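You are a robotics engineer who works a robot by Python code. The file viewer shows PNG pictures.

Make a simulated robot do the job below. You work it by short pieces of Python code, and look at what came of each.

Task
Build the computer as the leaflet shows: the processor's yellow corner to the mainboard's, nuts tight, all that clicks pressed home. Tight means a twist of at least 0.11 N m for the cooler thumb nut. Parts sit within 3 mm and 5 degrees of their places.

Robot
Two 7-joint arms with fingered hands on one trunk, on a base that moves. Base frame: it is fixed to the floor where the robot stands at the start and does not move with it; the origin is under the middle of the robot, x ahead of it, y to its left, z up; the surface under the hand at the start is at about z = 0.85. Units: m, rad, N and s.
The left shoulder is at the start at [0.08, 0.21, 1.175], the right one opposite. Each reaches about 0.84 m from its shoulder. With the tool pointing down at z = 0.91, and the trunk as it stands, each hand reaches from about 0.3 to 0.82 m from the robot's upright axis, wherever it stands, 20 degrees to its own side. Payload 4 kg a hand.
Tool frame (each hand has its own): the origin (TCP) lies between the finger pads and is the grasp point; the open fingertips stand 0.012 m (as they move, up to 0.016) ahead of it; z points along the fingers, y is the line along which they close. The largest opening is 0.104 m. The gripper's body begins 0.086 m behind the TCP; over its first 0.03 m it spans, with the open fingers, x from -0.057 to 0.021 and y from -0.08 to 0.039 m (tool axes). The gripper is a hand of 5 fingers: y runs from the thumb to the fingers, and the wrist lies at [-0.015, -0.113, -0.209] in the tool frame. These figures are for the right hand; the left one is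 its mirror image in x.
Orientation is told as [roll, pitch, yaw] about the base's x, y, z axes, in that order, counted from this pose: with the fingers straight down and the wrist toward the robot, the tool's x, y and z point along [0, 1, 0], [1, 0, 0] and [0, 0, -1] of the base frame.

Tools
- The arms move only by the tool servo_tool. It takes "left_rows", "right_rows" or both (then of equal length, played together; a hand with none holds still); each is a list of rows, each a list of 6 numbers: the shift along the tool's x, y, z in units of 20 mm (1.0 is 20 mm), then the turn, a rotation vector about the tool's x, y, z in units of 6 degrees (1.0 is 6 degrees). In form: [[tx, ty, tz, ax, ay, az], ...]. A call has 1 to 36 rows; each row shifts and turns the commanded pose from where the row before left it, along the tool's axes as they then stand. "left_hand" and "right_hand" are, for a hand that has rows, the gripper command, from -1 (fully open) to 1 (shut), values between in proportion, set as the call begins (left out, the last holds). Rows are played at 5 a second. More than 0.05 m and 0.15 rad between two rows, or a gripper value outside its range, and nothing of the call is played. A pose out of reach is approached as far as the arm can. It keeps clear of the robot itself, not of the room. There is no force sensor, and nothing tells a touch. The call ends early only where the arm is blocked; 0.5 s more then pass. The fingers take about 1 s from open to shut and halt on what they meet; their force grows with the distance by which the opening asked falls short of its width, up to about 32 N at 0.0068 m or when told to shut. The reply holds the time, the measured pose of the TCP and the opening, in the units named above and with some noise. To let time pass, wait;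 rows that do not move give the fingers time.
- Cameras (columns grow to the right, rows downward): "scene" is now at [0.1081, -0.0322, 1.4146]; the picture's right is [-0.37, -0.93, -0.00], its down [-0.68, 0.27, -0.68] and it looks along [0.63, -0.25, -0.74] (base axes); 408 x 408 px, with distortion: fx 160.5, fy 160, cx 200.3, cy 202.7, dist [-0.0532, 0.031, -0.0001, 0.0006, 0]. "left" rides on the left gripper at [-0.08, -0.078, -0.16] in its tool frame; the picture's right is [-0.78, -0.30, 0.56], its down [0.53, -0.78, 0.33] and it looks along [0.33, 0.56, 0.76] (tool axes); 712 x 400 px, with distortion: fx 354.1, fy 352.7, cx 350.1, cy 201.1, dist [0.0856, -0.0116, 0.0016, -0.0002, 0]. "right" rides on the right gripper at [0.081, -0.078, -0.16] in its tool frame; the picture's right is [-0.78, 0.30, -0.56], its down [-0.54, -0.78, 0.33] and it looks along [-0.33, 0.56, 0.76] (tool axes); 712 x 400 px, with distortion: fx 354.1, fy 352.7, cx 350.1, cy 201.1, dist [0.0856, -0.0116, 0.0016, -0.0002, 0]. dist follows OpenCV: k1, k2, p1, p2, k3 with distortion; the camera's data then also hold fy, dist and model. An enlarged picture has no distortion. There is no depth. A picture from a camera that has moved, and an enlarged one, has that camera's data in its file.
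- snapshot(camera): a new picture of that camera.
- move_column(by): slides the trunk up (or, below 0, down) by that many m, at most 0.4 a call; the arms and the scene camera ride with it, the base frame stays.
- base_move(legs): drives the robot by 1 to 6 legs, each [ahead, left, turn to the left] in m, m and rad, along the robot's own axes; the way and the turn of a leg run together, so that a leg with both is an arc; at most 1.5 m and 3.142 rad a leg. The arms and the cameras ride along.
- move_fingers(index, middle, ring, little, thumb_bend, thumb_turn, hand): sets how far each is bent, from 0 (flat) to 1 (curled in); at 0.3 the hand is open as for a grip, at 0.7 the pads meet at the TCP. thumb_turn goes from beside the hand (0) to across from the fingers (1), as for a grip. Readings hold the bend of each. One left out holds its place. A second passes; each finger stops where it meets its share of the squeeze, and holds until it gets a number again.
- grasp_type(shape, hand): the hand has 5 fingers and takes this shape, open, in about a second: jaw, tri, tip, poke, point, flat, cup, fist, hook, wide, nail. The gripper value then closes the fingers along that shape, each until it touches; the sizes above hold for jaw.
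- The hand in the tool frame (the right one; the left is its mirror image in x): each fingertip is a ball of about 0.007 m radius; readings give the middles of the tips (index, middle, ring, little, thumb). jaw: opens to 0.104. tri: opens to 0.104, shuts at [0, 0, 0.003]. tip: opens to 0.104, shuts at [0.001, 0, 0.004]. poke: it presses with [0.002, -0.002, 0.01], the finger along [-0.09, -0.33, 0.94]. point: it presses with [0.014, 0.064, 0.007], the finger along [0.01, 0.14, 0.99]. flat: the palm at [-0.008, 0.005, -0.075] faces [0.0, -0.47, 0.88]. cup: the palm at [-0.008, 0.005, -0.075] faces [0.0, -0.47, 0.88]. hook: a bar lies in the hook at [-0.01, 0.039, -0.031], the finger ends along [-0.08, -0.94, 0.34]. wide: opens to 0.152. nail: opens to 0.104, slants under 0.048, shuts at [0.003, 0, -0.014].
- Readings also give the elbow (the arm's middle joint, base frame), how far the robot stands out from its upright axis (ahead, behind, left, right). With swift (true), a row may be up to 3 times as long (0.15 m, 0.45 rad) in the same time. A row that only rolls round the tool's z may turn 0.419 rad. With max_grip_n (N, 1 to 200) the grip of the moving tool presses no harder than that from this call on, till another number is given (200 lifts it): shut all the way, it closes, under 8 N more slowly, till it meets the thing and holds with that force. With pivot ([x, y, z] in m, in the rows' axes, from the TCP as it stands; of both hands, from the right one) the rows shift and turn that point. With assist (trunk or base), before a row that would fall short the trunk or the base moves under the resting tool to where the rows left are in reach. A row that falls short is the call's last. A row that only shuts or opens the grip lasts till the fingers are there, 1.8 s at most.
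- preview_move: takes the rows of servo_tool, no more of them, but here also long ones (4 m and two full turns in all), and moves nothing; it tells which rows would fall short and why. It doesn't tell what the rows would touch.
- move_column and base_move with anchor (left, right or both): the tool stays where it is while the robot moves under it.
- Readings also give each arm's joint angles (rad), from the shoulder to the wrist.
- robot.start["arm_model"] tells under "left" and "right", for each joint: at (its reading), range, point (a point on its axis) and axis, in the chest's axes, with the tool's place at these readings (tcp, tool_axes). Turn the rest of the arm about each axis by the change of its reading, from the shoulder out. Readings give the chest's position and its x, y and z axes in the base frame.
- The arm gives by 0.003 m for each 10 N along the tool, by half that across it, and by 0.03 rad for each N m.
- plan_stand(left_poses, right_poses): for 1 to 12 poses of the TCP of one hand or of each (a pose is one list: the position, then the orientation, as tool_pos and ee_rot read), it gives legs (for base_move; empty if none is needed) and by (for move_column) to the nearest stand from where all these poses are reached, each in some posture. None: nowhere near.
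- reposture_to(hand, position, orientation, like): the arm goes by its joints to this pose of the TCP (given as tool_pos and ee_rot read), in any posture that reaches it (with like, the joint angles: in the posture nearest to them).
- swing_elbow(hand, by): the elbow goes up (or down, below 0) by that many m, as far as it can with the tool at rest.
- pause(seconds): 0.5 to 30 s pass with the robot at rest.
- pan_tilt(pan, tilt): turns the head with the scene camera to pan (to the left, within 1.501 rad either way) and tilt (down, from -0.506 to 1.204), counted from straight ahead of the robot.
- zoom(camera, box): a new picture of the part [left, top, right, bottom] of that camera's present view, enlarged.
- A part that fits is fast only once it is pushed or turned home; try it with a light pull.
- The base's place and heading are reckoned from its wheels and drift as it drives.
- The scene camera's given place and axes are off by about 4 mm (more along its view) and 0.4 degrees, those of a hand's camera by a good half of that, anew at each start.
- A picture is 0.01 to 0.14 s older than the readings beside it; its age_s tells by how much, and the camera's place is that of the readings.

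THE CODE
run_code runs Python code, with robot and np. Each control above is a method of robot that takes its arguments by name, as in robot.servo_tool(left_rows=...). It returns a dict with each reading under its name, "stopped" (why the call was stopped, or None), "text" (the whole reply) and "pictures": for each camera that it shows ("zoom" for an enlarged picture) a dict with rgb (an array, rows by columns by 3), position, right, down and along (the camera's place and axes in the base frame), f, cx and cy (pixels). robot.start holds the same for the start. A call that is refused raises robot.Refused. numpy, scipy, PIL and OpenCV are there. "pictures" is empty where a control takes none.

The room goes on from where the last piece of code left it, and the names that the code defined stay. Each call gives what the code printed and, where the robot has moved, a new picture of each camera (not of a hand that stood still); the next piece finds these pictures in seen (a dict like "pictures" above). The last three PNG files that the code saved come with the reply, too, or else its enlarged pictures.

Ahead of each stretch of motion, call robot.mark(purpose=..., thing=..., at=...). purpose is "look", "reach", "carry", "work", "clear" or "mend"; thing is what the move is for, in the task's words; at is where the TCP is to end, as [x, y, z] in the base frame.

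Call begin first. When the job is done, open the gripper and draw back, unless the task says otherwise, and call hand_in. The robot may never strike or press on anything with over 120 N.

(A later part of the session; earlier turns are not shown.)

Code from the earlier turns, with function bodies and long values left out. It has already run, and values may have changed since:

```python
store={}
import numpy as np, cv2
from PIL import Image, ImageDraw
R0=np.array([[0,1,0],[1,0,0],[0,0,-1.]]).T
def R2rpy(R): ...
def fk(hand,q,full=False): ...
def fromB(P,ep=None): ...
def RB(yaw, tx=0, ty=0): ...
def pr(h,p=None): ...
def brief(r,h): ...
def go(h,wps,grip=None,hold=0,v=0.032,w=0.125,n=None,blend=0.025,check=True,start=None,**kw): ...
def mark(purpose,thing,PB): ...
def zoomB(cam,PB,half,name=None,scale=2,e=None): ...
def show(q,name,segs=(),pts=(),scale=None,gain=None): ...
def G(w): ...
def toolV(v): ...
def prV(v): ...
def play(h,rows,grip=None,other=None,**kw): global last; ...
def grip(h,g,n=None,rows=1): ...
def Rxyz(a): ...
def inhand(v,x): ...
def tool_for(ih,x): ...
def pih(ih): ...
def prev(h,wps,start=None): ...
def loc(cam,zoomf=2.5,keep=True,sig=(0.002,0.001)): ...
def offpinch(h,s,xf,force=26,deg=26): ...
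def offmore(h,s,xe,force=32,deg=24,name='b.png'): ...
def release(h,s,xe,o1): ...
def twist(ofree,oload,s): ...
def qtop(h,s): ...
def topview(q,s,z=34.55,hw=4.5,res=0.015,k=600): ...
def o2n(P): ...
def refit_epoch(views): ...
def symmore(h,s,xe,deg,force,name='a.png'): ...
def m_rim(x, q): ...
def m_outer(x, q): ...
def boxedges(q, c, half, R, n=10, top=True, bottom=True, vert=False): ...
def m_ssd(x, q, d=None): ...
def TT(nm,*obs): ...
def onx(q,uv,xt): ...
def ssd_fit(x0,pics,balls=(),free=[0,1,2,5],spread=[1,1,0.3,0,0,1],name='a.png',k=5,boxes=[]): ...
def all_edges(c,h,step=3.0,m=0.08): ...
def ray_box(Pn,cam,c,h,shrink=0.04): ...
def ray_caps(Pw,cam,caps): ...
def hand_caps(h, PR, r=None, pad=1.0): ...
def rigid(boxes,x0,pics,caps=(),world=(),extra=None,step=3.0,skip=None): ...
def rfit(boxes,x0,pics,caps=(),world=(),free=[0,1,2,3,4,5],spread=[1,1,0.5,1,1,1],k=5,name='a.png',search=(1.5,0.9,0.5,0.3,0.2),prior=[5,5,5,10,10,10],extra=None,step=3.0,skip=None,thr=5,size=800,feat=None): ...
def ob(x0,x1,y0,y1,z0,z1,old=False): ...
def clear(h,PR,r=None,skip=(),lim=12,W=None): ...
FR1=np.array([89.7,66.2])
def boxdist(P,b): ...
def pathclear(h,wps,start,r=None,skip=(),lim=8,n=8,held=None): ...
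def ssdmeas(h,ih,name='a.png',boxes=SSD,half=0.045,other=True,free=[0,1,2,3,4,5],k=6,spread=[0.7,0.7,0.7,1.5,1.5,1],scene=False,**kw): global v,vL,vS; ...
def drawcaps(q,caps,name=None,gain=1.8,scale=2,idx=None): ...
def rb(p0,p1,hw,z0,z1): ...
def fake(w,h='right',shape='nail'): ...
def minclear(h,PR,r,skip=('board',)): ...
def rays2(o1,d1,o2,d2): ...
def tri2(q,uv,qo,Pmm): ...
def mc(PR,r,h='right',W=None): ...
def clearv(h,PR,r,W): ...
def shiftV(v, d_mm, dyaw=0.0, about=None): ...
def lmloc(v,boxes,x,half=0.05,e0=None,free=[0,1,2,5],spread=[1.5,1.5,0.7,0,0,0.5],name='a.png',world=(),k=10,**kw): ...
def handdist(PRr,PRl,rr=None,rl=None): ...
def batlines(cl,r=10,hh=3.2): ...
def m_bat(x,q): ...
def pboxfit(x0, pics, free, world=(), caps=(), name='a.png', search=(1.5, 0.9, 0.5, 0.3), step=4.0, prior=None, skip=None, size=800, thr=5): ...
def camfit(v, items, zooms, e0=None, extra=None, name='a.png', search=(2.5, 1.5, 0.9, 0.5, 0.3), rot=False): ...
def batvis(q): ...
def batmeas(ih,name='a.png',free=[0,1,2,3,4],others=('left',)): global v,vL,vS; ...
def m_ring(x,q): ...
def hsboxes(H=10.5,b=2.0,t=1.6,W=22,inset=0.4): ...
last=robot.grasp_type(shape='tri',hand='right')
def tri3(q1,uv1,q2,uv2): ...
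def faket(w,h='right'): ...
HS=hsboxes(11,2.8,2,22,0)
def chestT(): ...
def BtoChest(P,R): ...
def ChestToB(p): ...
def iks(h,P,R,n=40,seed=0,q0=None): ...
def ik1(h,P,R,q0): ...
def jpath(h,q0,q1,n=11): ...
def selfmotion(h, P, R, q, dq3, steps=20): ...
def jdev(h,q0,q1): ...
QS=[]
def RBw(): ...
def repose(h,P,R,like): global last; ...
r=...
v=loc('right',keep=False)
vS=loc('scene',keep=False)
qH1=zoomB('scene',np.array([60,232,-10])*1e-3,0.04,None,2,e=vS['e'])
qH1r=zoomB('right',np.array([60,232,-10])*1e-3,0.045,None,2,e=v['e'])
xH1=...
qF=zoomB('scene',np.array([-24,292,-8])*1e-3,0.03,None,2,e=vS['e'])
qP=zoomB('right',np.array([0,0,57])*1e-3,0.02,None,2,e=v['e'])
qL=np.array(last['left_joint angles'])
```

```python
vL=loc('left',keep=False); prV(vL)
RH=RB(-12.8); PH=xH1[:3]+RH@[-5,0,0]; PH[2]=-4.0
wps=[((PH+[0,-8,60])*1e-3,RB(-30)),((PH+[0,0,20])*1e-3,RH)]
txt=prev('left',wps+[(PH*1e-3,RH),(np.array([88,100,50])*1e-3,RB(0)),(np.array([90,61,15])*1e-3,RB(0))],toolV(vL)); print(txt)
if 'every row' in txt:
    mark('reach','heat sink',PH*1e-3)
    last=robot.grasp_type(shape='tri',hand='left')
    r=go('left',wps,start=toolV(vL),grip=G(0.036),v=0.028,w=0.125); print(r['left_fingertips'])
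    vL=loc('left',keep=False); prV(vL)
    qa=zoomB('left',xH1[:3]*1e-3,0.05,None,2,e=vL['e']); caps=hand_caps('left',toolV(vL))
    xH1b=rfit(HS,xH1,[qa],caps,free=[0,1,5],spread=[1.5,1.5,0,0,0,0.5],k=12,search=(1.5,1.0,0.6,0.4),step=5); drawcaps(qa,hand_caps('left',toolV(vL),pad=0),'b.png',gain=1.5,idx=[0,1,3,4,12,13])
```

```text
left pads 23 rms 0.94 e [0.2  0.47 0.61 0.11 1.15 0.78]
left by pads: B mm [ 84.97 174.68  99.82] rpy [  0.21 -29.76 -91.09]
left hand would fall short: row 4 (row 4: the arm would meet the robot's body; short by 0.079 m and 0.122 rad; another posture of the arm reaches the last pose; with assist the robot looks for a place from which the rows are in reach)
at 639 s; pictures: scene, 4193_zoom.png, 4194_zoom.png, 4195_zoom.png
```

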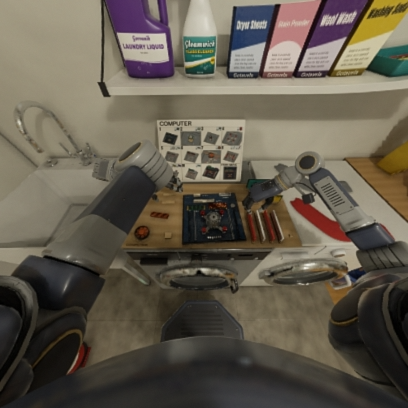

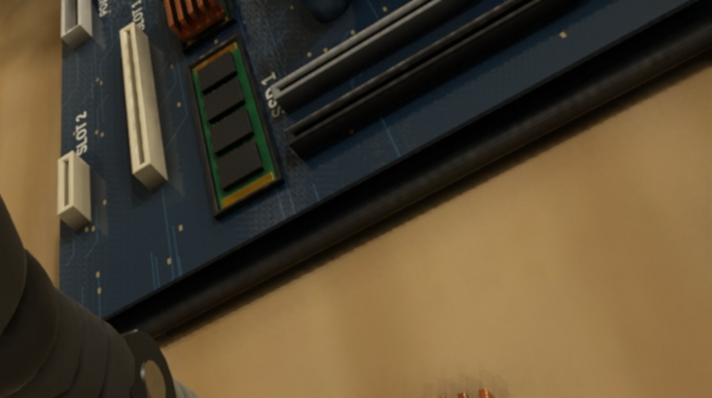

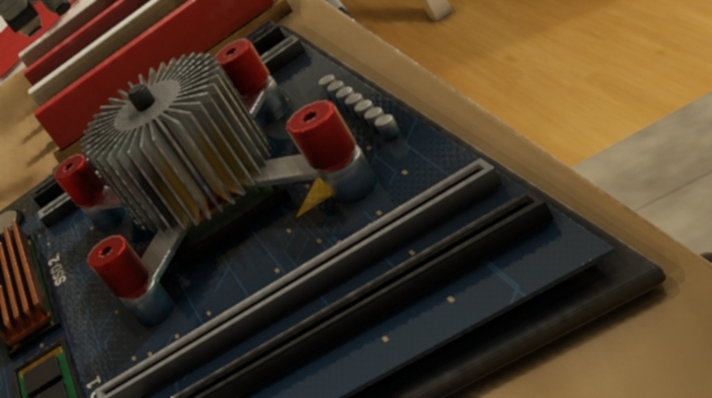

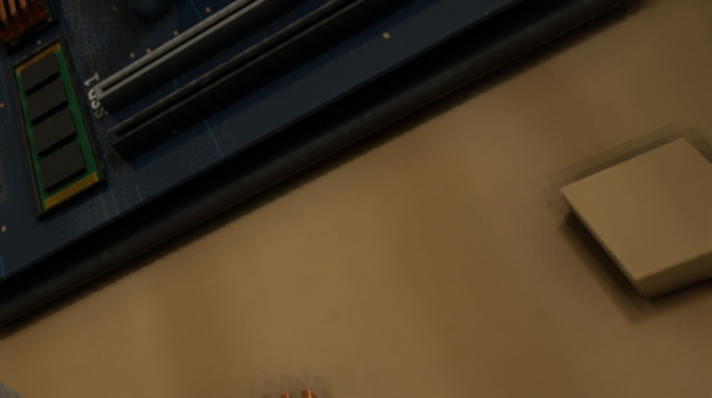

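```python
store['L_slots']=[zoomB('left',np.array(p)*1e-3,hf,None,2,e=vL['e']) for p,hf in (((40,86,5),0.035),((-40,86,5),0.035),((124,30,8),0.05),((160,60,8),0.025),((155,-70,8),0.03))]
store['L_peg']=zoomB('left',np.array([0,0,57])*1e-3,0.02,None,2,e=vL['e']); store['R_peg']=qP
rgL=np.array(robot.start['arm_model']['left']['range'])
def marg(q): return round(float(np.minimum(q-rgL[:,0],rgL[:,1]-q).min()),2)
q1=ik1('left',np.array([80,200,90])*1e-3,RB(-25),[-0.95,1.11,1.62,1.85,-0.54,-1.34,-1.11])
for q3 in (1.2,0.8,0.4,0,-0.4,-0.8,-1.2,-1.5,-1.8):
    out=[]
    for P,yaw in (([80,200,90],-25),([66,225,-4],-13),([90,61,15],0),([-25,292,-3],-45),([0,0,65],-30)):
        qq=ik1('left',np.array(P)*1e-3,RB(yaw),q1); qq=selfmotion('left',np.array(P)*1e-3,RB(yaw),qq,q3-qq[2]); out.append('%s m%.2f'%(np.round(qq,1).tolist(),marg(qq)))
    print(q3,' | '.join(out))
```

```text
1.2 [-0.8, 0.9, 1.2, 1.8, -0.4, -1.7, -1.0] m0.36 | [-0.9, 0.5, 1.2, 1.8, -0.1, -1.4, -0.6] m0.61 | [-1.2, 0.8, 1.2, 1.5, -0.8, -1.2, -0.0] m0.63 | [-0.6, 0.3, 1.2, 1.9, 0.3, -1.9, -1.3] m0.14 | [-1.5, 0.8, 1.2, 1.8, -0.6, -1.4, -0.5] m0.41
0.8 [-0.6, 0.7, 0.8, 1.8, -0.1, -1.7, -0.7] m0.27 | [-0.6, 0.3, 0.8, 1.8, -0.0, -1.4, -0.4] m0.60 | [-1.0, 0.6, 0.8, 1.5, -0.6, -1.3, 0.2] m0.70 | [-0.3, 0.2, 0.8, 1.9, 0.5, -1.8, -1.1] m0.20 | [-1.2, 0.6, 0.8, 1.8, -0.4, -1.5, -0.2] m0.47
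0.4 [-0.3, 0.6, 0.4, 1.8, 0.1, -1.7, -0.5] m0.27 | [-0.3, 0.3, 0.4, 1.8, 0.1, -1.4, -0.3] m0.60 | [-0.8, 0.5, 0.4, 1.5, -0.5, -1.4, 0.3] m0.61 | [0.1, 0.2, 0.4, 1.9, 0.5, -1.8, -1.0] m0.24 | [-0.9, 0.5, 0.4, 1.8, -0.2, -1.6, -0.0] m0.42
0 [0.0, 0.5, 0.0, 1.8, 0.2, -1.7, -0.3] m0.29 | [0.0, 0.2, 0.0, 1.8, 0.1, -1.4, -0.2] m0.61 | [-0.5, 0.5, 0.0, 1.5, -0.3, -1.5, 0.5] m0.56 | [0.4, 0.2, 0.0, 1.9, 0.6, -1.7, -1.0] m0.27 | [-0.6, 0.5, 0.0, 1.8, -0.1, -1.6, 0.1] m0.40
-0.4 [0.3, 0.6, -0.4, 1.8, 0.4, -1.7, -0.1] m0.34 | [0.4, 0.3, -0.4, 1.8, 0.2, -1.4, -0.1] m0.62 | [-0.2, 0.5, -0.4, 1.5, -0.2, -1.5, 0.6] m0.52 | [0.8, 0.2, -0.4, 1.9, 0.6, -1.7, -0.9] m0.30 | [-0.3, 0.5, -0.4, 1.8, 0.0, -1.6, 0.2] m0.40
-0.8 [0.6, 0.7, -0.8, 1.8, 0.6, -1.6, 0.0] m0.44 | [0.7, 0.3, -0.8, 1.8, 0.2, -1.4, 0.0] m0.64 | [0.0, 0.6, -0.8, 1.5, -0.0, -1.5, 0.8] m0.50 | [1.1, 0.2, -0.8, 1.9, 0.7, -1.7, -0.9] m0.35 | [-0.0, 0.6, -0.8, 1.8, 0.2, -1.6, 0.4] m0.42
-1.2 [0.8, 0.9, -1.2, 1.8, 0.8, -1.4, 0.3] m0.62 | [0.9, 0.5, -1.2, 1.8, 0.4, -1.3, 0.2] m0.70 | [0.3, 0.8, -1.2, 1.5, 0.2, -1.5, 1.0] m0.52 | [1.5, 0.3, -1.2, 1.9, 0.8, -1.6, -0.8] m0.42 | [0.2, 0.8, -1.2, 1.8, 0.4, -1.5, 0.7] m0.49
-1.5 [0.9, 1.2, -1.5, 1.8, 1.0, -1.1, 0.5] m0.77 | [1.0, 0.7, -1.5, 1.8, 0.5, -1.2, 0.5] m0.78 | [0.3, 1.0, -1.5, 1.5, 0.4, -1.4, 1.3] m0.60 | [1.6, 0.6, -1.5, 1.9, 1.0, -1.4, -0.6] m0.28 | [0.3, 1.1, -1.5, 1.8, 0.6, -1.4, 1.0] m0.64
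-1.8 [0.9, 1.6, -1.8, 1.8, 1.1, -0.8, 0.7] m0.56 | [1.0, 1.1, -1.8, 1.8, 0.6, -1.0, 0.8] m0.78 | [0.3, 1.3, -1.8, 1.5, 0.7, -1.3, 1.5] m0.76 | [1.5, 1.0, -1.8, 1.9, 1.2, -1.0, -0.4] m0.32 | [0.3, 1.5, -1.8, 1.8, 0.8, -1.1, 1.3] m0.68
at 639 s; pictures: 4205_zoom.png, 4207_zoom.png, 4209_zoom.png
```

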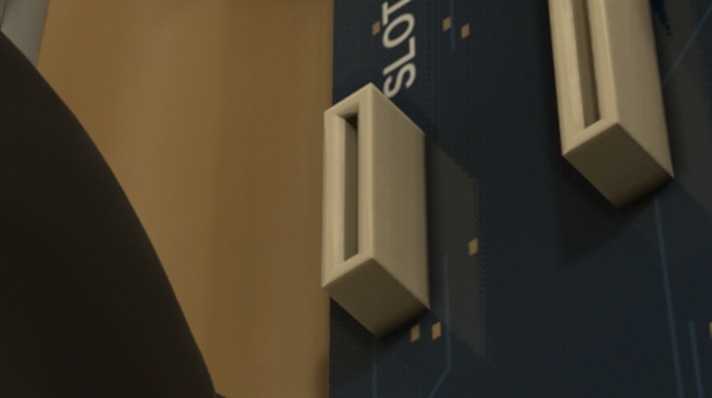

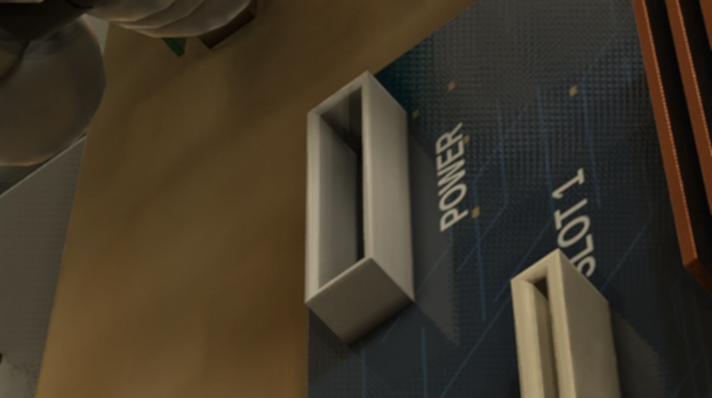

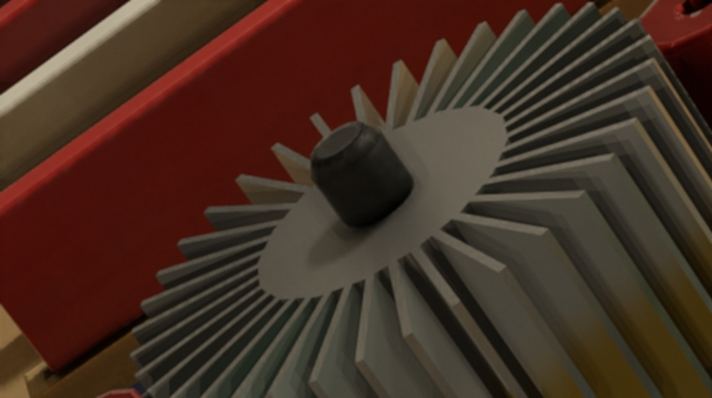

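```python
def mkq(h,P,R,q3,seed):
    qq=ik1(h,np.array(P)*1e-3,R,seed); return selfmotion(h,np.array(P)*1e-3,R,qq,q3-qq[2])
LA=([78,200,100],RB(-45,-10)); LB=([65,225,70],RB(-13))
qa_=mkq('left',LA[0],LA[1],0.5,q1); qb_=mkq('left',LB[0],LB[1],-1.4,q1)
print(np.round(qa_,2),np.round(qb_,2),marg(qa_),marg(qb_))
jpath('left',qL,qa_,7); jpath('left',qa_,qb_,7)
```

```text
[-0.22  0.55  0.51  1.78  0.42 -1.77 -0.82] [ 0.97  0.95 -1.38  1.88  0.66 -1.35  0.56] 0.24 0.65
0.0 tcp [ 81. 178. 102.] z axis [-0.   -0.5  -0.87] wrist [ 99. 380. 227.] elbow [-72. 174. 365.] cam [  2. 326. 202.]
0.2 tcp [ 83. 251.  64.] z axis [-0.02 -0.34 -0.94] wrist [ 63. 427. 224.] elbow [-75. 173. 308.] cam [-16. 349. 202.]
0.3 tcp [ 87. 313.  54.] z axis [-0.01 -0.19 -0.98] wrist [ 35. 451. 241.] elbow [-88. 177. 253.] cam [-22. 358. 210.]
0.5 tcp [ 96. 346.  65.] z axis [ 0.03 -0.07 -1.  ] wrist [ 18. 448. 266.] elbow [-110.  184.  201.] cam [-21. 351. 222.]
0.7 tcp [106. 339.  85.] z axis [ 0.09 -0.   -1.  ] wrist [  8. 421. 286.] elbow [-141.  195.  154.] cam [-19. 324. 234.]
0.8 tcp [107. 287.  99.] z axis [ 0.14 -0.02 -0.99] wrist [ -1. 374. 294.] elbow [-178.  209.  115.] cam [-26. 276. 242.]
1.0 tcp [ 78. 200. 100.] z axis [ 0.12 -0.12 -0.98] wrist [-16. 315. 286.] elbow [-221.  226.   85.] cam [-53. 217. 244.]
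0.0 tcp [ 78. 200. 100.] z axis [ 0.12 -0.12 -0.98] wrist [-16. 315. 286.] elbow [-221.  226.   85.] cam [-53. 217. 244.]
0.2 tcp [103. 194. 150.] z axis [ 0.2  -0.12 -0.97] wrist [-14. 300. 328.] elbow [-198.  259.   93.] cam [-38. 198. 284.]
0.3 tcp [116. 187. 183.] z axis [ 0.25 -0.1  -0.96] wrist [-17. 284. 355.] elbow [-182.  298.  104.] cam [-31. 180. 311.]
0.5 tcp [119. 183. 192.] z axis [ 0.26 -0.07 -0.96] wrist [-22. 268. 364.] elbow [-176.  343.  118.] cam [-27. 164. 320.]
0.7 tcp [114. 185. 175.] z axis [ 0.23 -0.04 -0.97] wrist [-26. 257. 354.] elbow [-181.  391.  133.] cam [-25. 153. 308.]
0.8 tcp [ 98. 198. 132.] z axis [ 0.14 -0.01 -0.99] wrist [-32. 255. 324.] elbow [-197.  437.  151.] cam [-25. 151. 277.]
1.0 tcp [ 65. 225.  70.] z axis [ 0. -0. -1.] wrist [-42. 265. 279.] elbow [-224.  479.  172.] cam [-29. 164. 230.]
at 639 s; pictures: none, as the robot has not moved
```

```python
LA=([78,200,125],RB(-45,-10)); qa_=mkq('left',LA[0],LA[1],0.5,q1); print(jdev('left',qL,qa_),jdev('left',qa_,qb_),marg(qa_))
mark('reach','heat sink',PH*1e-3)
last=robot.grasp_type(shape='tri',hand='left')
r=repose('left',np.array(LA[0])*1e-3,LA[1],qa_)
if r['stopped'] is None and abs(r['left_joint angles'][2]-qa_[2])<0.4:
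    r=repose('left',np.array(LB[0])*1e-3,LB[1],qb_)
vL=loc('left',keep=False); prV(vL)
```

```text
(array([ 29., 152.,  45.]), array([ 78., 178.,  64.]), array([108., 342., 125.])) (array([ 48.,  26., 106.]), array([ 65., 189.,  70.]), array([119., 225., 205.])) 0.16
t 642.2 stopped None left w 0.1015 q [-0.503, 0.785, 0.923, 1.801, 0.126, -1.918, -1.047] elbowB [-0.191  0.152  0.126]
left B mm [ 77.13 199.16 125.81] rpy [  0.12  -9.82 -45.01]
left pads 33 rms 1.01 e [-0.85 -1.45  0.41 -0.45  0.57  2.79]
left by pads: B mm [ 79.53 199.45 124.12] rpy [  0.2   -9.82 -44.97]
at 642 s; pictures: scene, left, 4215_zoom.png, 4216_zoom.png, 4217_zoom.png
```

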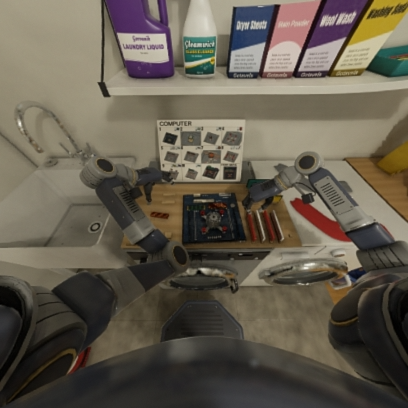

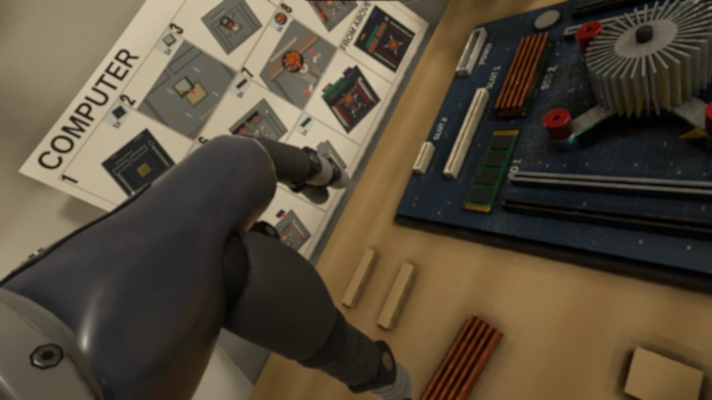

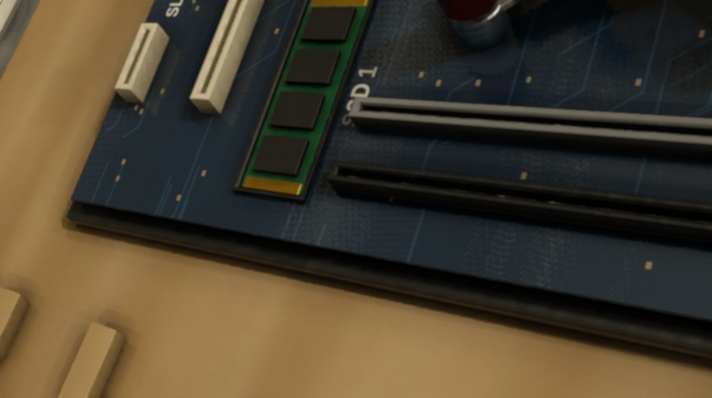

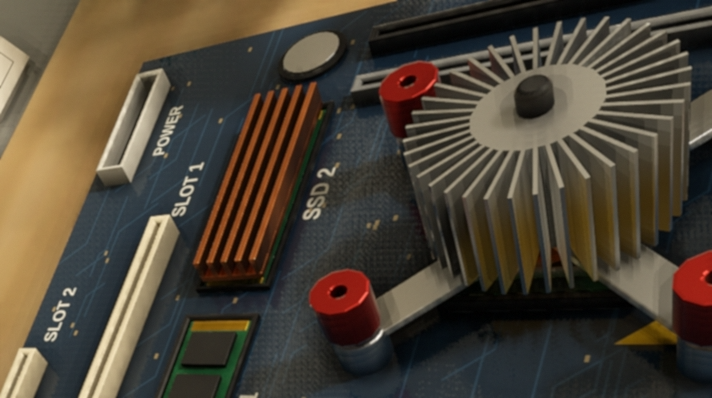

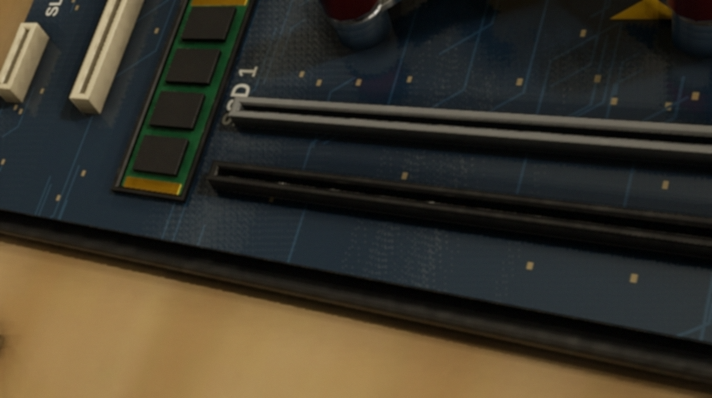

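```python
store['L_slots2']=[zoomB('left',np.array(p)*1e-3,hf,None,2,e=vL['e']) for p,hf in (((40,86,5),0.035),((-30,86,5),0.035),((124,30,8),0.05),((160,60,8),0.025),((155,-70,8),0.03))]
store['L_peg2']=zoomB('left',np.array([0,0,57])*1e-3,0.02,None,2,e=vL['e'])
store['L_leaf']=zoomB('left',np.array([300,-110,30])*1e-3,0.045,None,2,e=vL['e'])
qn=np.array(last['left_joint angles']); print(jdev('left',qn,qb_)); jpath('left',qn,qb_,7)
if jdev('left',qn,qb_)[2][0]<200 and jdev('left',qn,qb_)[1][2]>60:
    r=repose('left',np.array(LB[0])*1e-3,LB[1],qb_)
    vL=loc('left',keep=False); prV(vL)
    Image.fromarray(vL['full']['rgb']).resize((1424,800)).save('a.png')
```

```text
(array([ 70.,  17., 164.]), array([ 65., 201.,  69.]), array([140., 225., 262.]))
0.0 tcp [ 76. 201. 126.] z axis [ 0.12 -0.12 -0.98] wrist [-18. 316. 312.] elbow [-191.  153.  127.] cam [-55. 217. 270.]
0.2 tcp [116. 216. 199.] z axis [ 0.28 -0.07 -0.96] wrist [-20. 310. 371.] elbow [-162.  202.  129.] cam [-35. 209. 322.]
0.3 tcp [135. 218. 249.] z axis [ 0.38 -0.02 -0.92] wrist [-26. 294. 407.] elbow [-146.  258.  133.] cam [-27. 193. 356.]
0.5 tcp [140. 209. 261.] z axis [ 0.41  0.01 -0.91] wrist [-31. 273. 415.] elbow [-143.  318.  139.] cam [-23. 172. 363.]
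0.7 tcp [135. 201. 231.] z axis [ 0.36  0.03 -0.93] wrist [-31. 256. 393.] elbow [-156.  378.  148.] cam [-21. 156. 341.]
0.8 tcp [113. 205. 162.] z axis [ 0.22  0.04 -0.97] wrist [-32. 252. 345.] elbow [-184.  433.  158.] cam [-21. 152. 293.]
1.0 tcp [ 65. 225.  69.] z axis [ 0.  0. -1.] wrist [-42. 265. 278.] elbow [-224.  479.  171.] cam [-29. 163. 229.]
t 647.1 stopped None left w 0.1015 q [0.97, 0.908, -1.342, 1.894, 0.641, -1.379, 0.518] elbowB [-0.23   0.471  0.158]
left B mm [ 65.04 224.37  68.57] rpy [  0.02  -0.04 -13.24]
left pads 17 rms 1.60 e [ 1.53  0.11 -0.02 -0.72 -0.46  0.84]
left by pads: B mm [ 66.4  224.5   68.53] rpy [ -0.01  -0.11 -13.29]
at 647 s; pictures: scene, left, a.png
```

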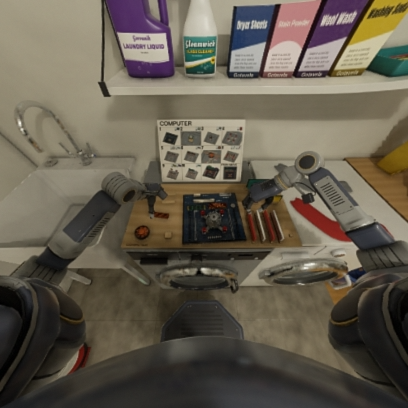

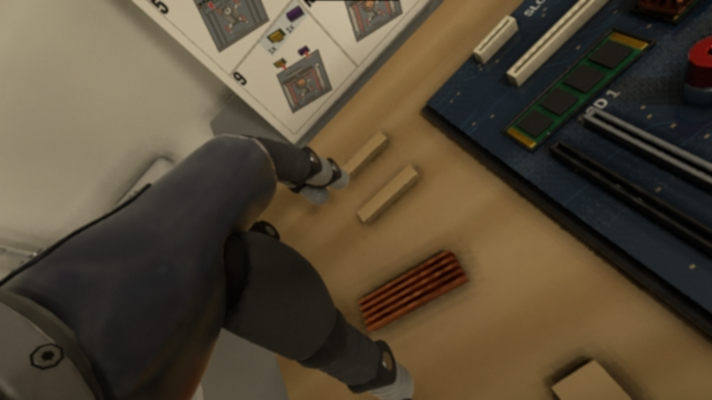

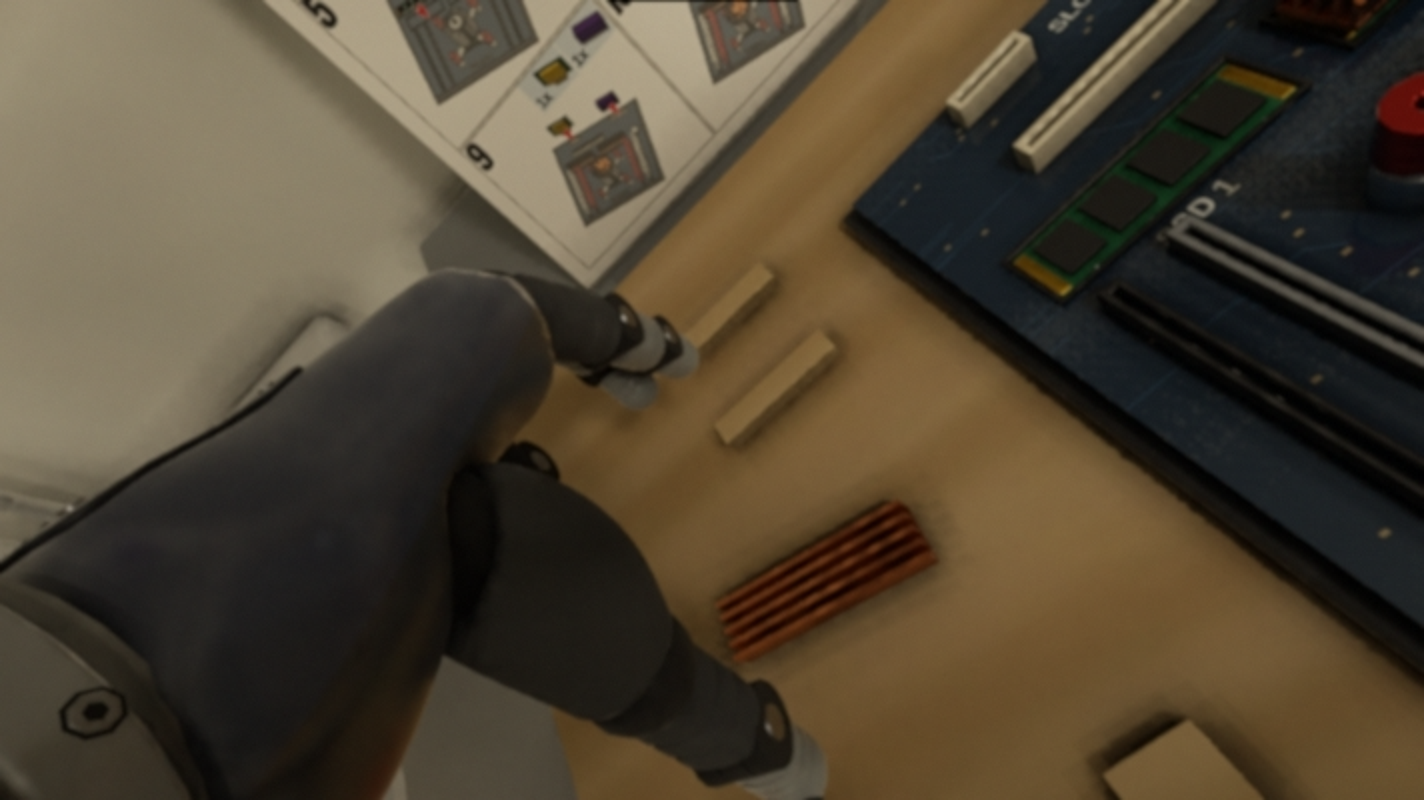

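```python
qa=zoomB('left',xH1[:3]*1e-3,0.045,None,2,e=vL['e']); caps=hand_caps('left',toolV(vL))
xH1b=rfit(HS,xH1,[qa],caps,free=[0,1,5],spread=[1,1,0,0,0,0.5],k=10,search=(1.5,1.0,0.6,0.4),step=5,name=None)
RH=RB(xH1b[5]+90); PH=xH1b[:3]+RH@[-5,0.3,0]; PH[2]=-4.2
r=go('left',[((PH+[0,0,18])*1e-3,RH)],start=toolV(vL),grip=G(0.036),v=0.016); print(r['left_fingertips'])
vL=loc('left',keep=False); prV(vL); print(np.round(PH,2))
qa=zoomB('left',xH1[:3]*1e-3,0.045,None,2,e=vL['e']); caps=hand_caps('left',toolV(vL))
xH1c=rfit(HS,xH1b,[qa],caps,free=[0,1,5],spread=[1,1,0,0,0,0.5],k=10,search=(1.5,1.0,0.6,0.4),step=5); drawcaps(qa,hand_caps('left',toolV(vL),pad=0),'b.png',gain=1.5,idx=[0,1,3,4,12,13])
```

```text
fit [  65.99  229.66  -15.9     0.      0.   -102.79] sd [0.01 0.03 0.03] inl 283 of 352
t 648.8 stopped None left w 0.0341 q [1.033, 0.796, -1.468, 1.831, 0.517, -1.251, 0.504] elbowB [-0.253  0.459  0.136]
left B mm [ 64.51 224.48  14.03] rpy [  0.08   0.04 -12.3 ]
[[-0.0091, 0.0219, 0.0033], [0.009, 0.0234, 0.0023], [0.025, -0.0072, -0.0562], [0.0356, -0.0079, -0.0617], [-0.0005, -0.0231, 0.0026]]
left pads 11 rms 0.95 e [ 5.34  1.69  4.64  0.06 -0.98  0.12]
left by pads: B mm [ 65.88 223.01  14.33] rpy [  0.06  -0.05 -12.7 ]
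[ 65.17 224.72  -4.2 ]
fit [  66.04  229.71  -15.9     0.      0.   -102.72] sd [0.02 0.03 0.04] inl 176 of 189
at 649 s; pictures: scene, left, a.png, b.png
```

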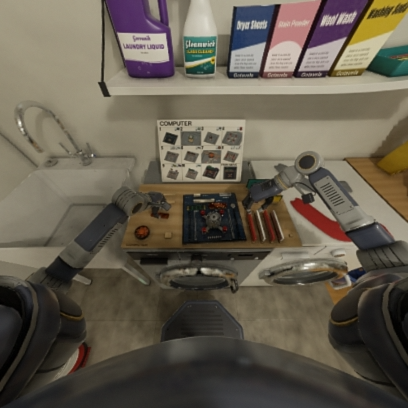

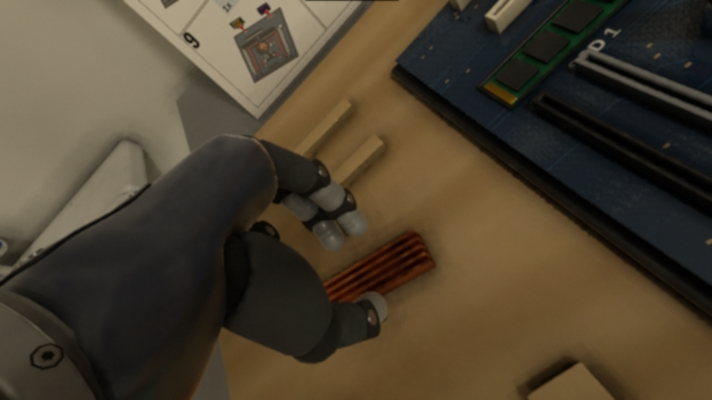

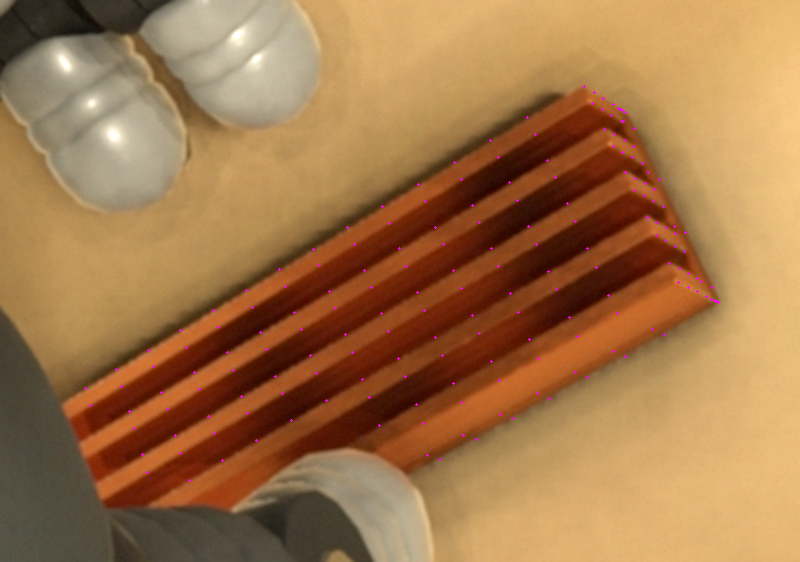

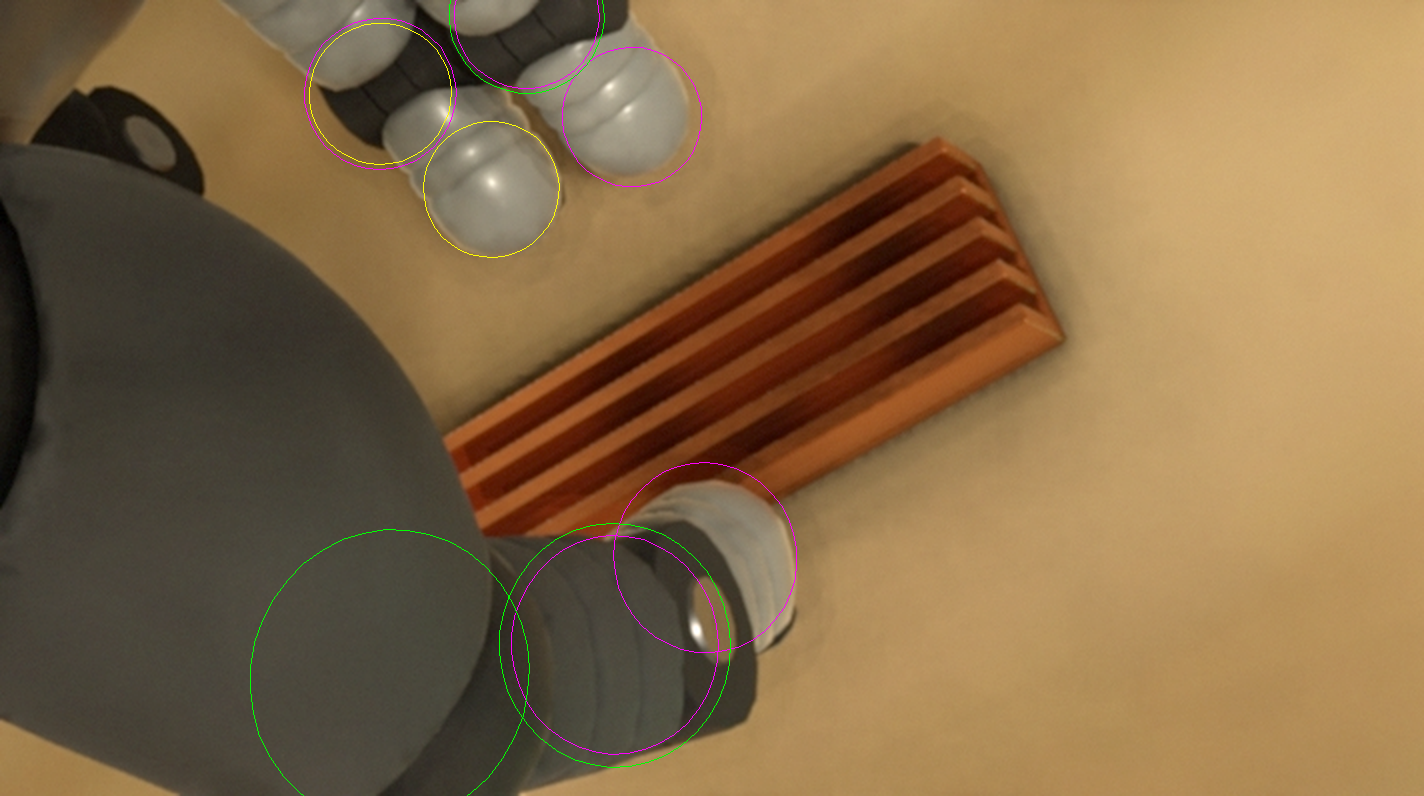

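```python
Pg=np.array([65.2,224.5,-4.8])*1e-3
r=go('left',[(Pg,RH)],start=toolV(vL),n=5)
r=grip('left',1,10); print(r['left_fingertips'])
vL=loc('left',keep=False); prV(vL); ihH=inhand(vL,xH1c); pih(ihH)
if 0.017<r['left_gripper_width']<0.024:
    ihH=(np.array([ihH[0][0],0,ihH[0][2]]),R0.T@Rxyz([0,0,-90]) if False else RH.T@Rxyz(xH1c[3:]))
    Pt,Rt=tool_for(ihH,[89.75,65.9,10,0,0,-90]); P0=toolV(vL)[0]
    wps=[(P0+[0,0,0.04],RH),(Pt+[0,0.04,0.026],Rt),(Pt+[0,0,0.016],Rt),(Pt,Rt)]
    pathclear('left',wps,toolV(vL),lim=8,held=(ihH,HS[:1]))
    mark('carry','heat sink',Pt)
    r=go('left',wps,start=toolV(vL),v=0.022,blend=0.015); print(r['left_fingertips'][:2],r['left_fingertips'][4])
    vL,xh,ihH2=ssdmeas('left',ihH,boxes=HS,half=0.045,step=5,spread=[0.7,1,0.7,2,1,1],scene=True,size=600)
```

```text
t 650.1 stopped None left w 0.0378 q [1.065, 0.756, -1.506, 1.806, 0.482, -1.204, 0.487] elbowB [-0.265  0.458  0.128]
left B mm [ 64.48 226.21  -3.36] rpy [  0.03  -0.02 -12.37]
t 650.9 stopped None left w 0.0268 q [1.061, 0.757, -1.504, 1.806, 0.487, -1.21, 0.487] elbowB [-0.262  0.458  0.131]
left B mm [ 63.81 226.2   -3.52] rpy [  0.09   0.24 -12.38]
   tips [-0.01, 0.0189, 0.0031] [0.0079, 0.019, 0.0046] [0.0006, -0.0242, 0.0033]
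[[-0.01, 0.0189, 0.0031], [0.0079, 0.019, 0.0046], [0.025, -0.0072, -0.0562], [0.0359, -0.0084, -0.0612], [0.0006, -0.0242, 0.0033]]
left pads 8 rms 1.35 e [ 0.02 -0.21 -1.28  0.91 -0.36 -0.8 ]
left by pads: B mm [ 63.67 225.15  -3.53] rpy [  0.07   0.17 -12.33]
in hand mm [ 4.95  1.38 12.37] rot [  0.17  -0.07 -90.39]
at 651 s; pictures: scene, left, 4263_zoom.png, 4264_zoom.png, 4265_zoom.png
```

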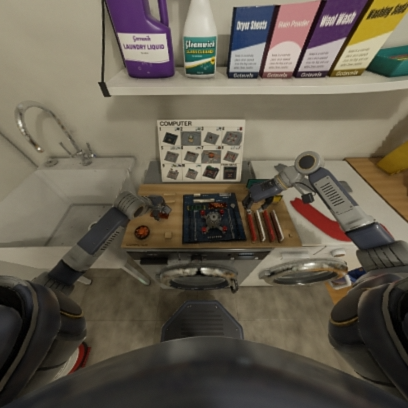

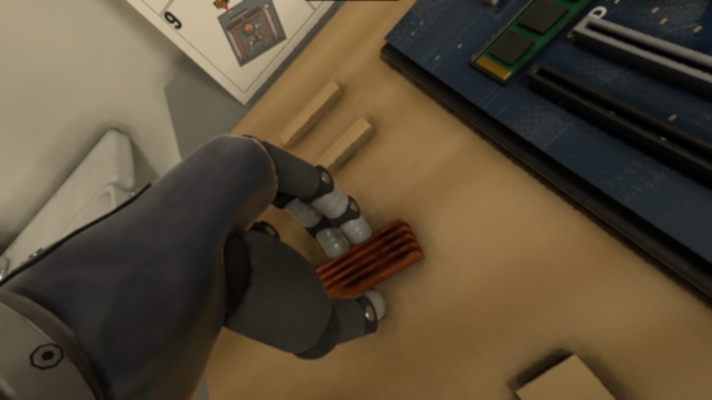

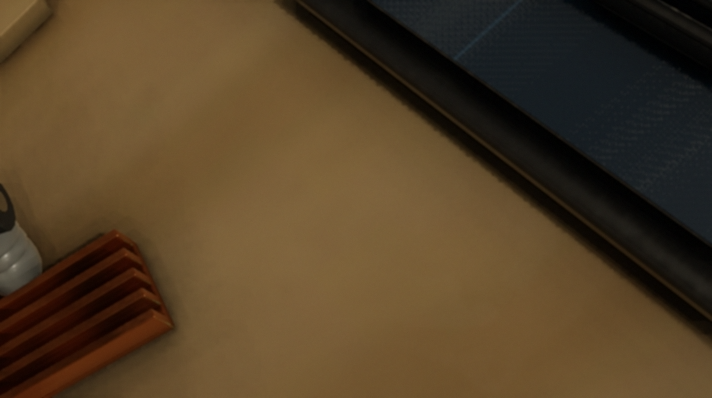

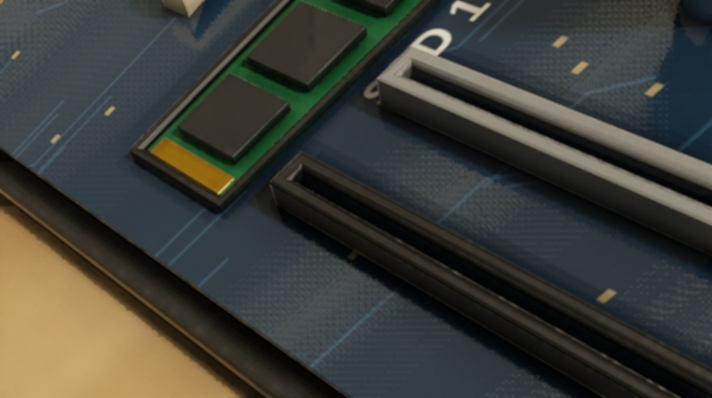

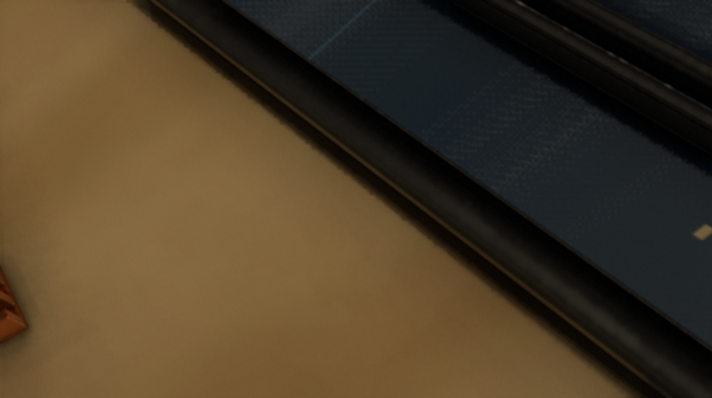

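```python
r=play('left',[[0,0.02,-0.035,0,0,0],[0,0.02,-0.03,0,0,0],[0]*6,[0]*6],1,max_grip_n=11); print(r['left_fingertips'])
vL=loc('left',keep=False); prV(vL)
qa=zoomB('left',xH1[:3]*1e-3,0.045,None,2,e=vL['e']); show(qa,'a.png',gain=1.5)
```

```text
t 652.4 stopped None left w 0.0161 q [1.065, 0.757, -1.504, 1.806, 0.483, -1.206, 0.485] elbowB [-0.262  0.458  0.131]
left B mm [ 64.19 226.74  -3.59] rpy [  0.18  -0.13 -12.18]
[[-0.0094, 0.0125, 0.0043], [0.0076, 0.0142, 0.0038], [0.0248, -0.0075, -0.0624], [0.0355, -0.008, -0.068], [0.0003, -0.0195, 0.0026]]
left pads 8 rms 0.97 e [ 0.77  2.28  0.41 -0.08 -0.97  0.1 ]
left by pads: B mm [ 64.86 225.73  -3.5 ] rpy [  0.08  -0.1  -12.27]
at 653 s; pictures: scene, left, a.png
```

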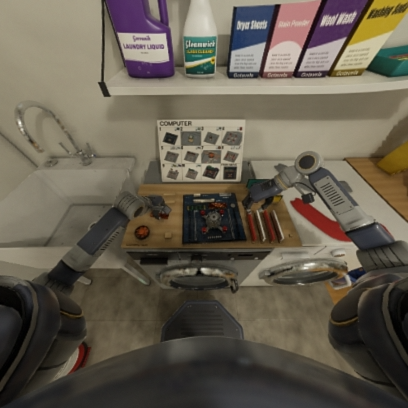

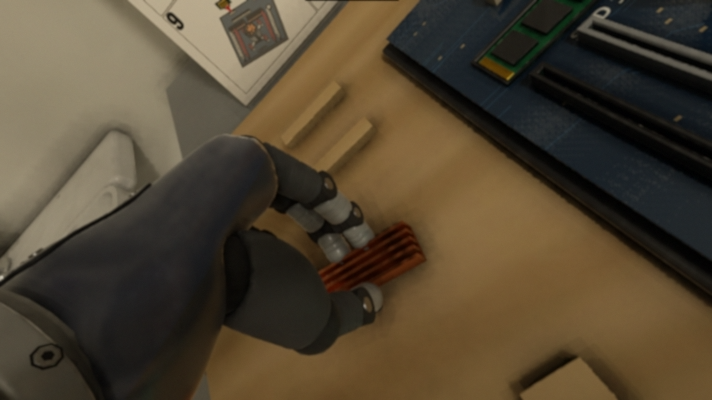

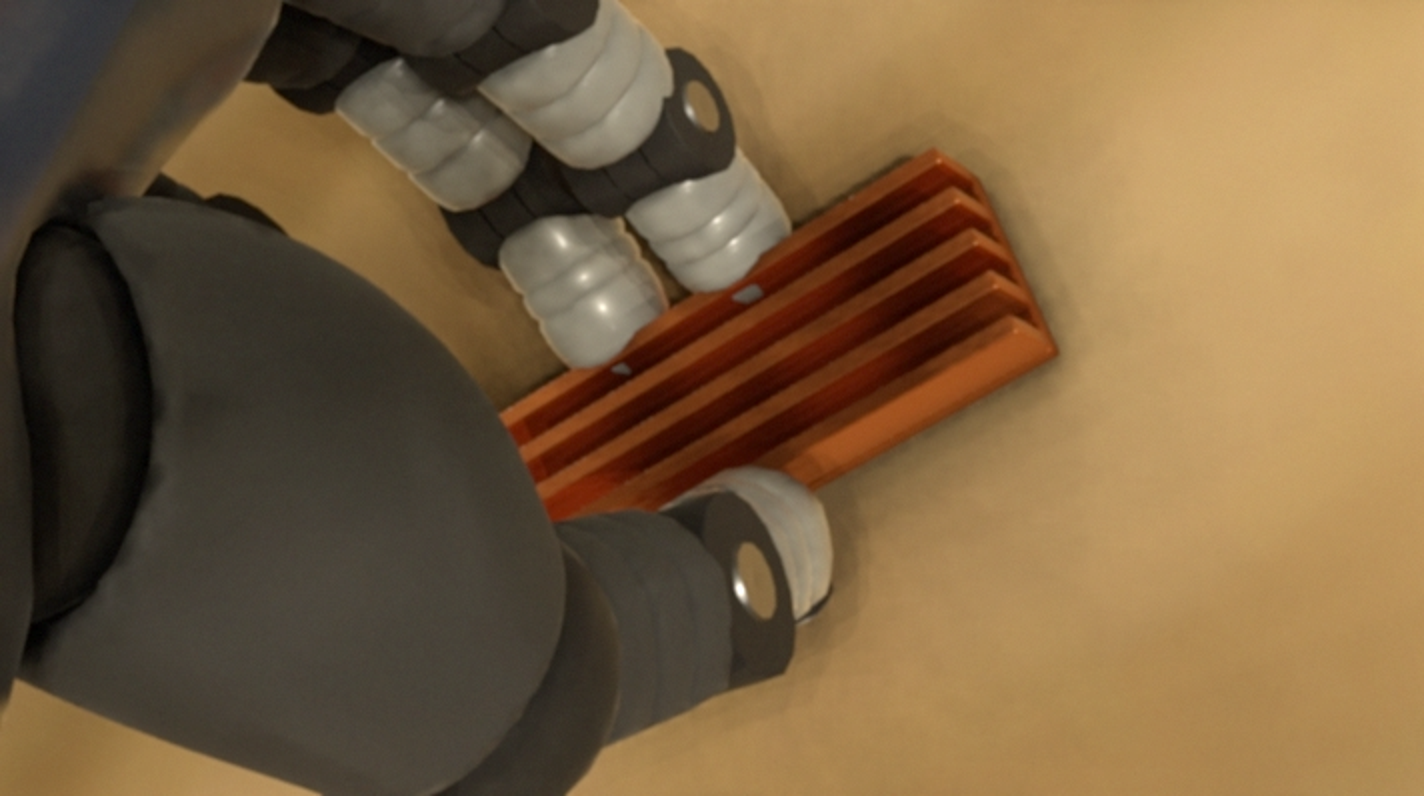

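```python
xH1d=rfit(HS,xH1c+[-2.5,0.5,0,0,0,0],[qa],hand_caps('left',toolV(vL)),free=[0,1,5],spread=[1.5,1,0,0,0,1],k=10,search=(1.5,1.0,0.6,0.4),step=5,name=None)
ihH=inhand(vL,xH1d); pih(ihH)
Pt,Rt=tool_for(ihH,[89.75,65.9,10,0,0,-90]); P0=toolV(vL)[0]
wps=[(P0+[0,0,0.04],toolV(vL)[1]),(Pt+[0,0.04,0.026],Rt),(Pt+[0,0,0.016],Rt),(Pt,Rt)]
pathclear('left',wps,toolV(vL),lim=8,held=(ihH,HS[:1]))
mark('carry','heat sink',Pt)
r=go('left',wps,start=toolV(vL),v=0.022,blend=0.015,grip=1,max_grip_n=9); print(r['left_fingertips'][:2],r['left_fingertips'][4])
vL,xh,ihH2=ssdmeas('left',ihH,boxes=HS,half=0.045,step=5,spread=[0.7,1,0.7,2,1,1],scene=True,size=600)
```

```text
fit [  63.89  230.89  -15.9     0.      0.   -102.82] sd [0.02 0.03 0.05] inl 156 of 167
in hand mm [ 4.82 -2.07 12.41] rot [ -0.1   -0.08 -90.55]
    (7.5, 'rs74:th_tip', [92.0, 61.0, 22.0])
t 655.9 stopped None left w 0.0164 q [0.286, 0.904, -1.279, 1.545, 0.302, -1.494, 1.096] elbowB [-0.134  0.348  0.158]
left B mm [89.73 60.65 21.58] rpy [0.21 0.36 0.08]
[[-0.0082, 0.0125, 0.0041], [0.0099, 0.0138, 0.004]] [0.0014, -0.0183, 0.0036]
left by pads: B mm [90.99 60.39 21.88] rpy [0.21 0.37 0.1 ]
pred [ 88.84  65.25   9.5   -0.47   0.13 -90.45]
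fit [ 88.26  65.81  10.08  -0.56   0.41 -90.92] sd [0.06 0.05 0.08 0.16 0.13 0.08] inl 367 of 488
in hand mm [ 5.38 -2.64 11.83] rot [ -0.19   0.2  -91.01]
at 656 s; pictures: scene, left, a.png
```

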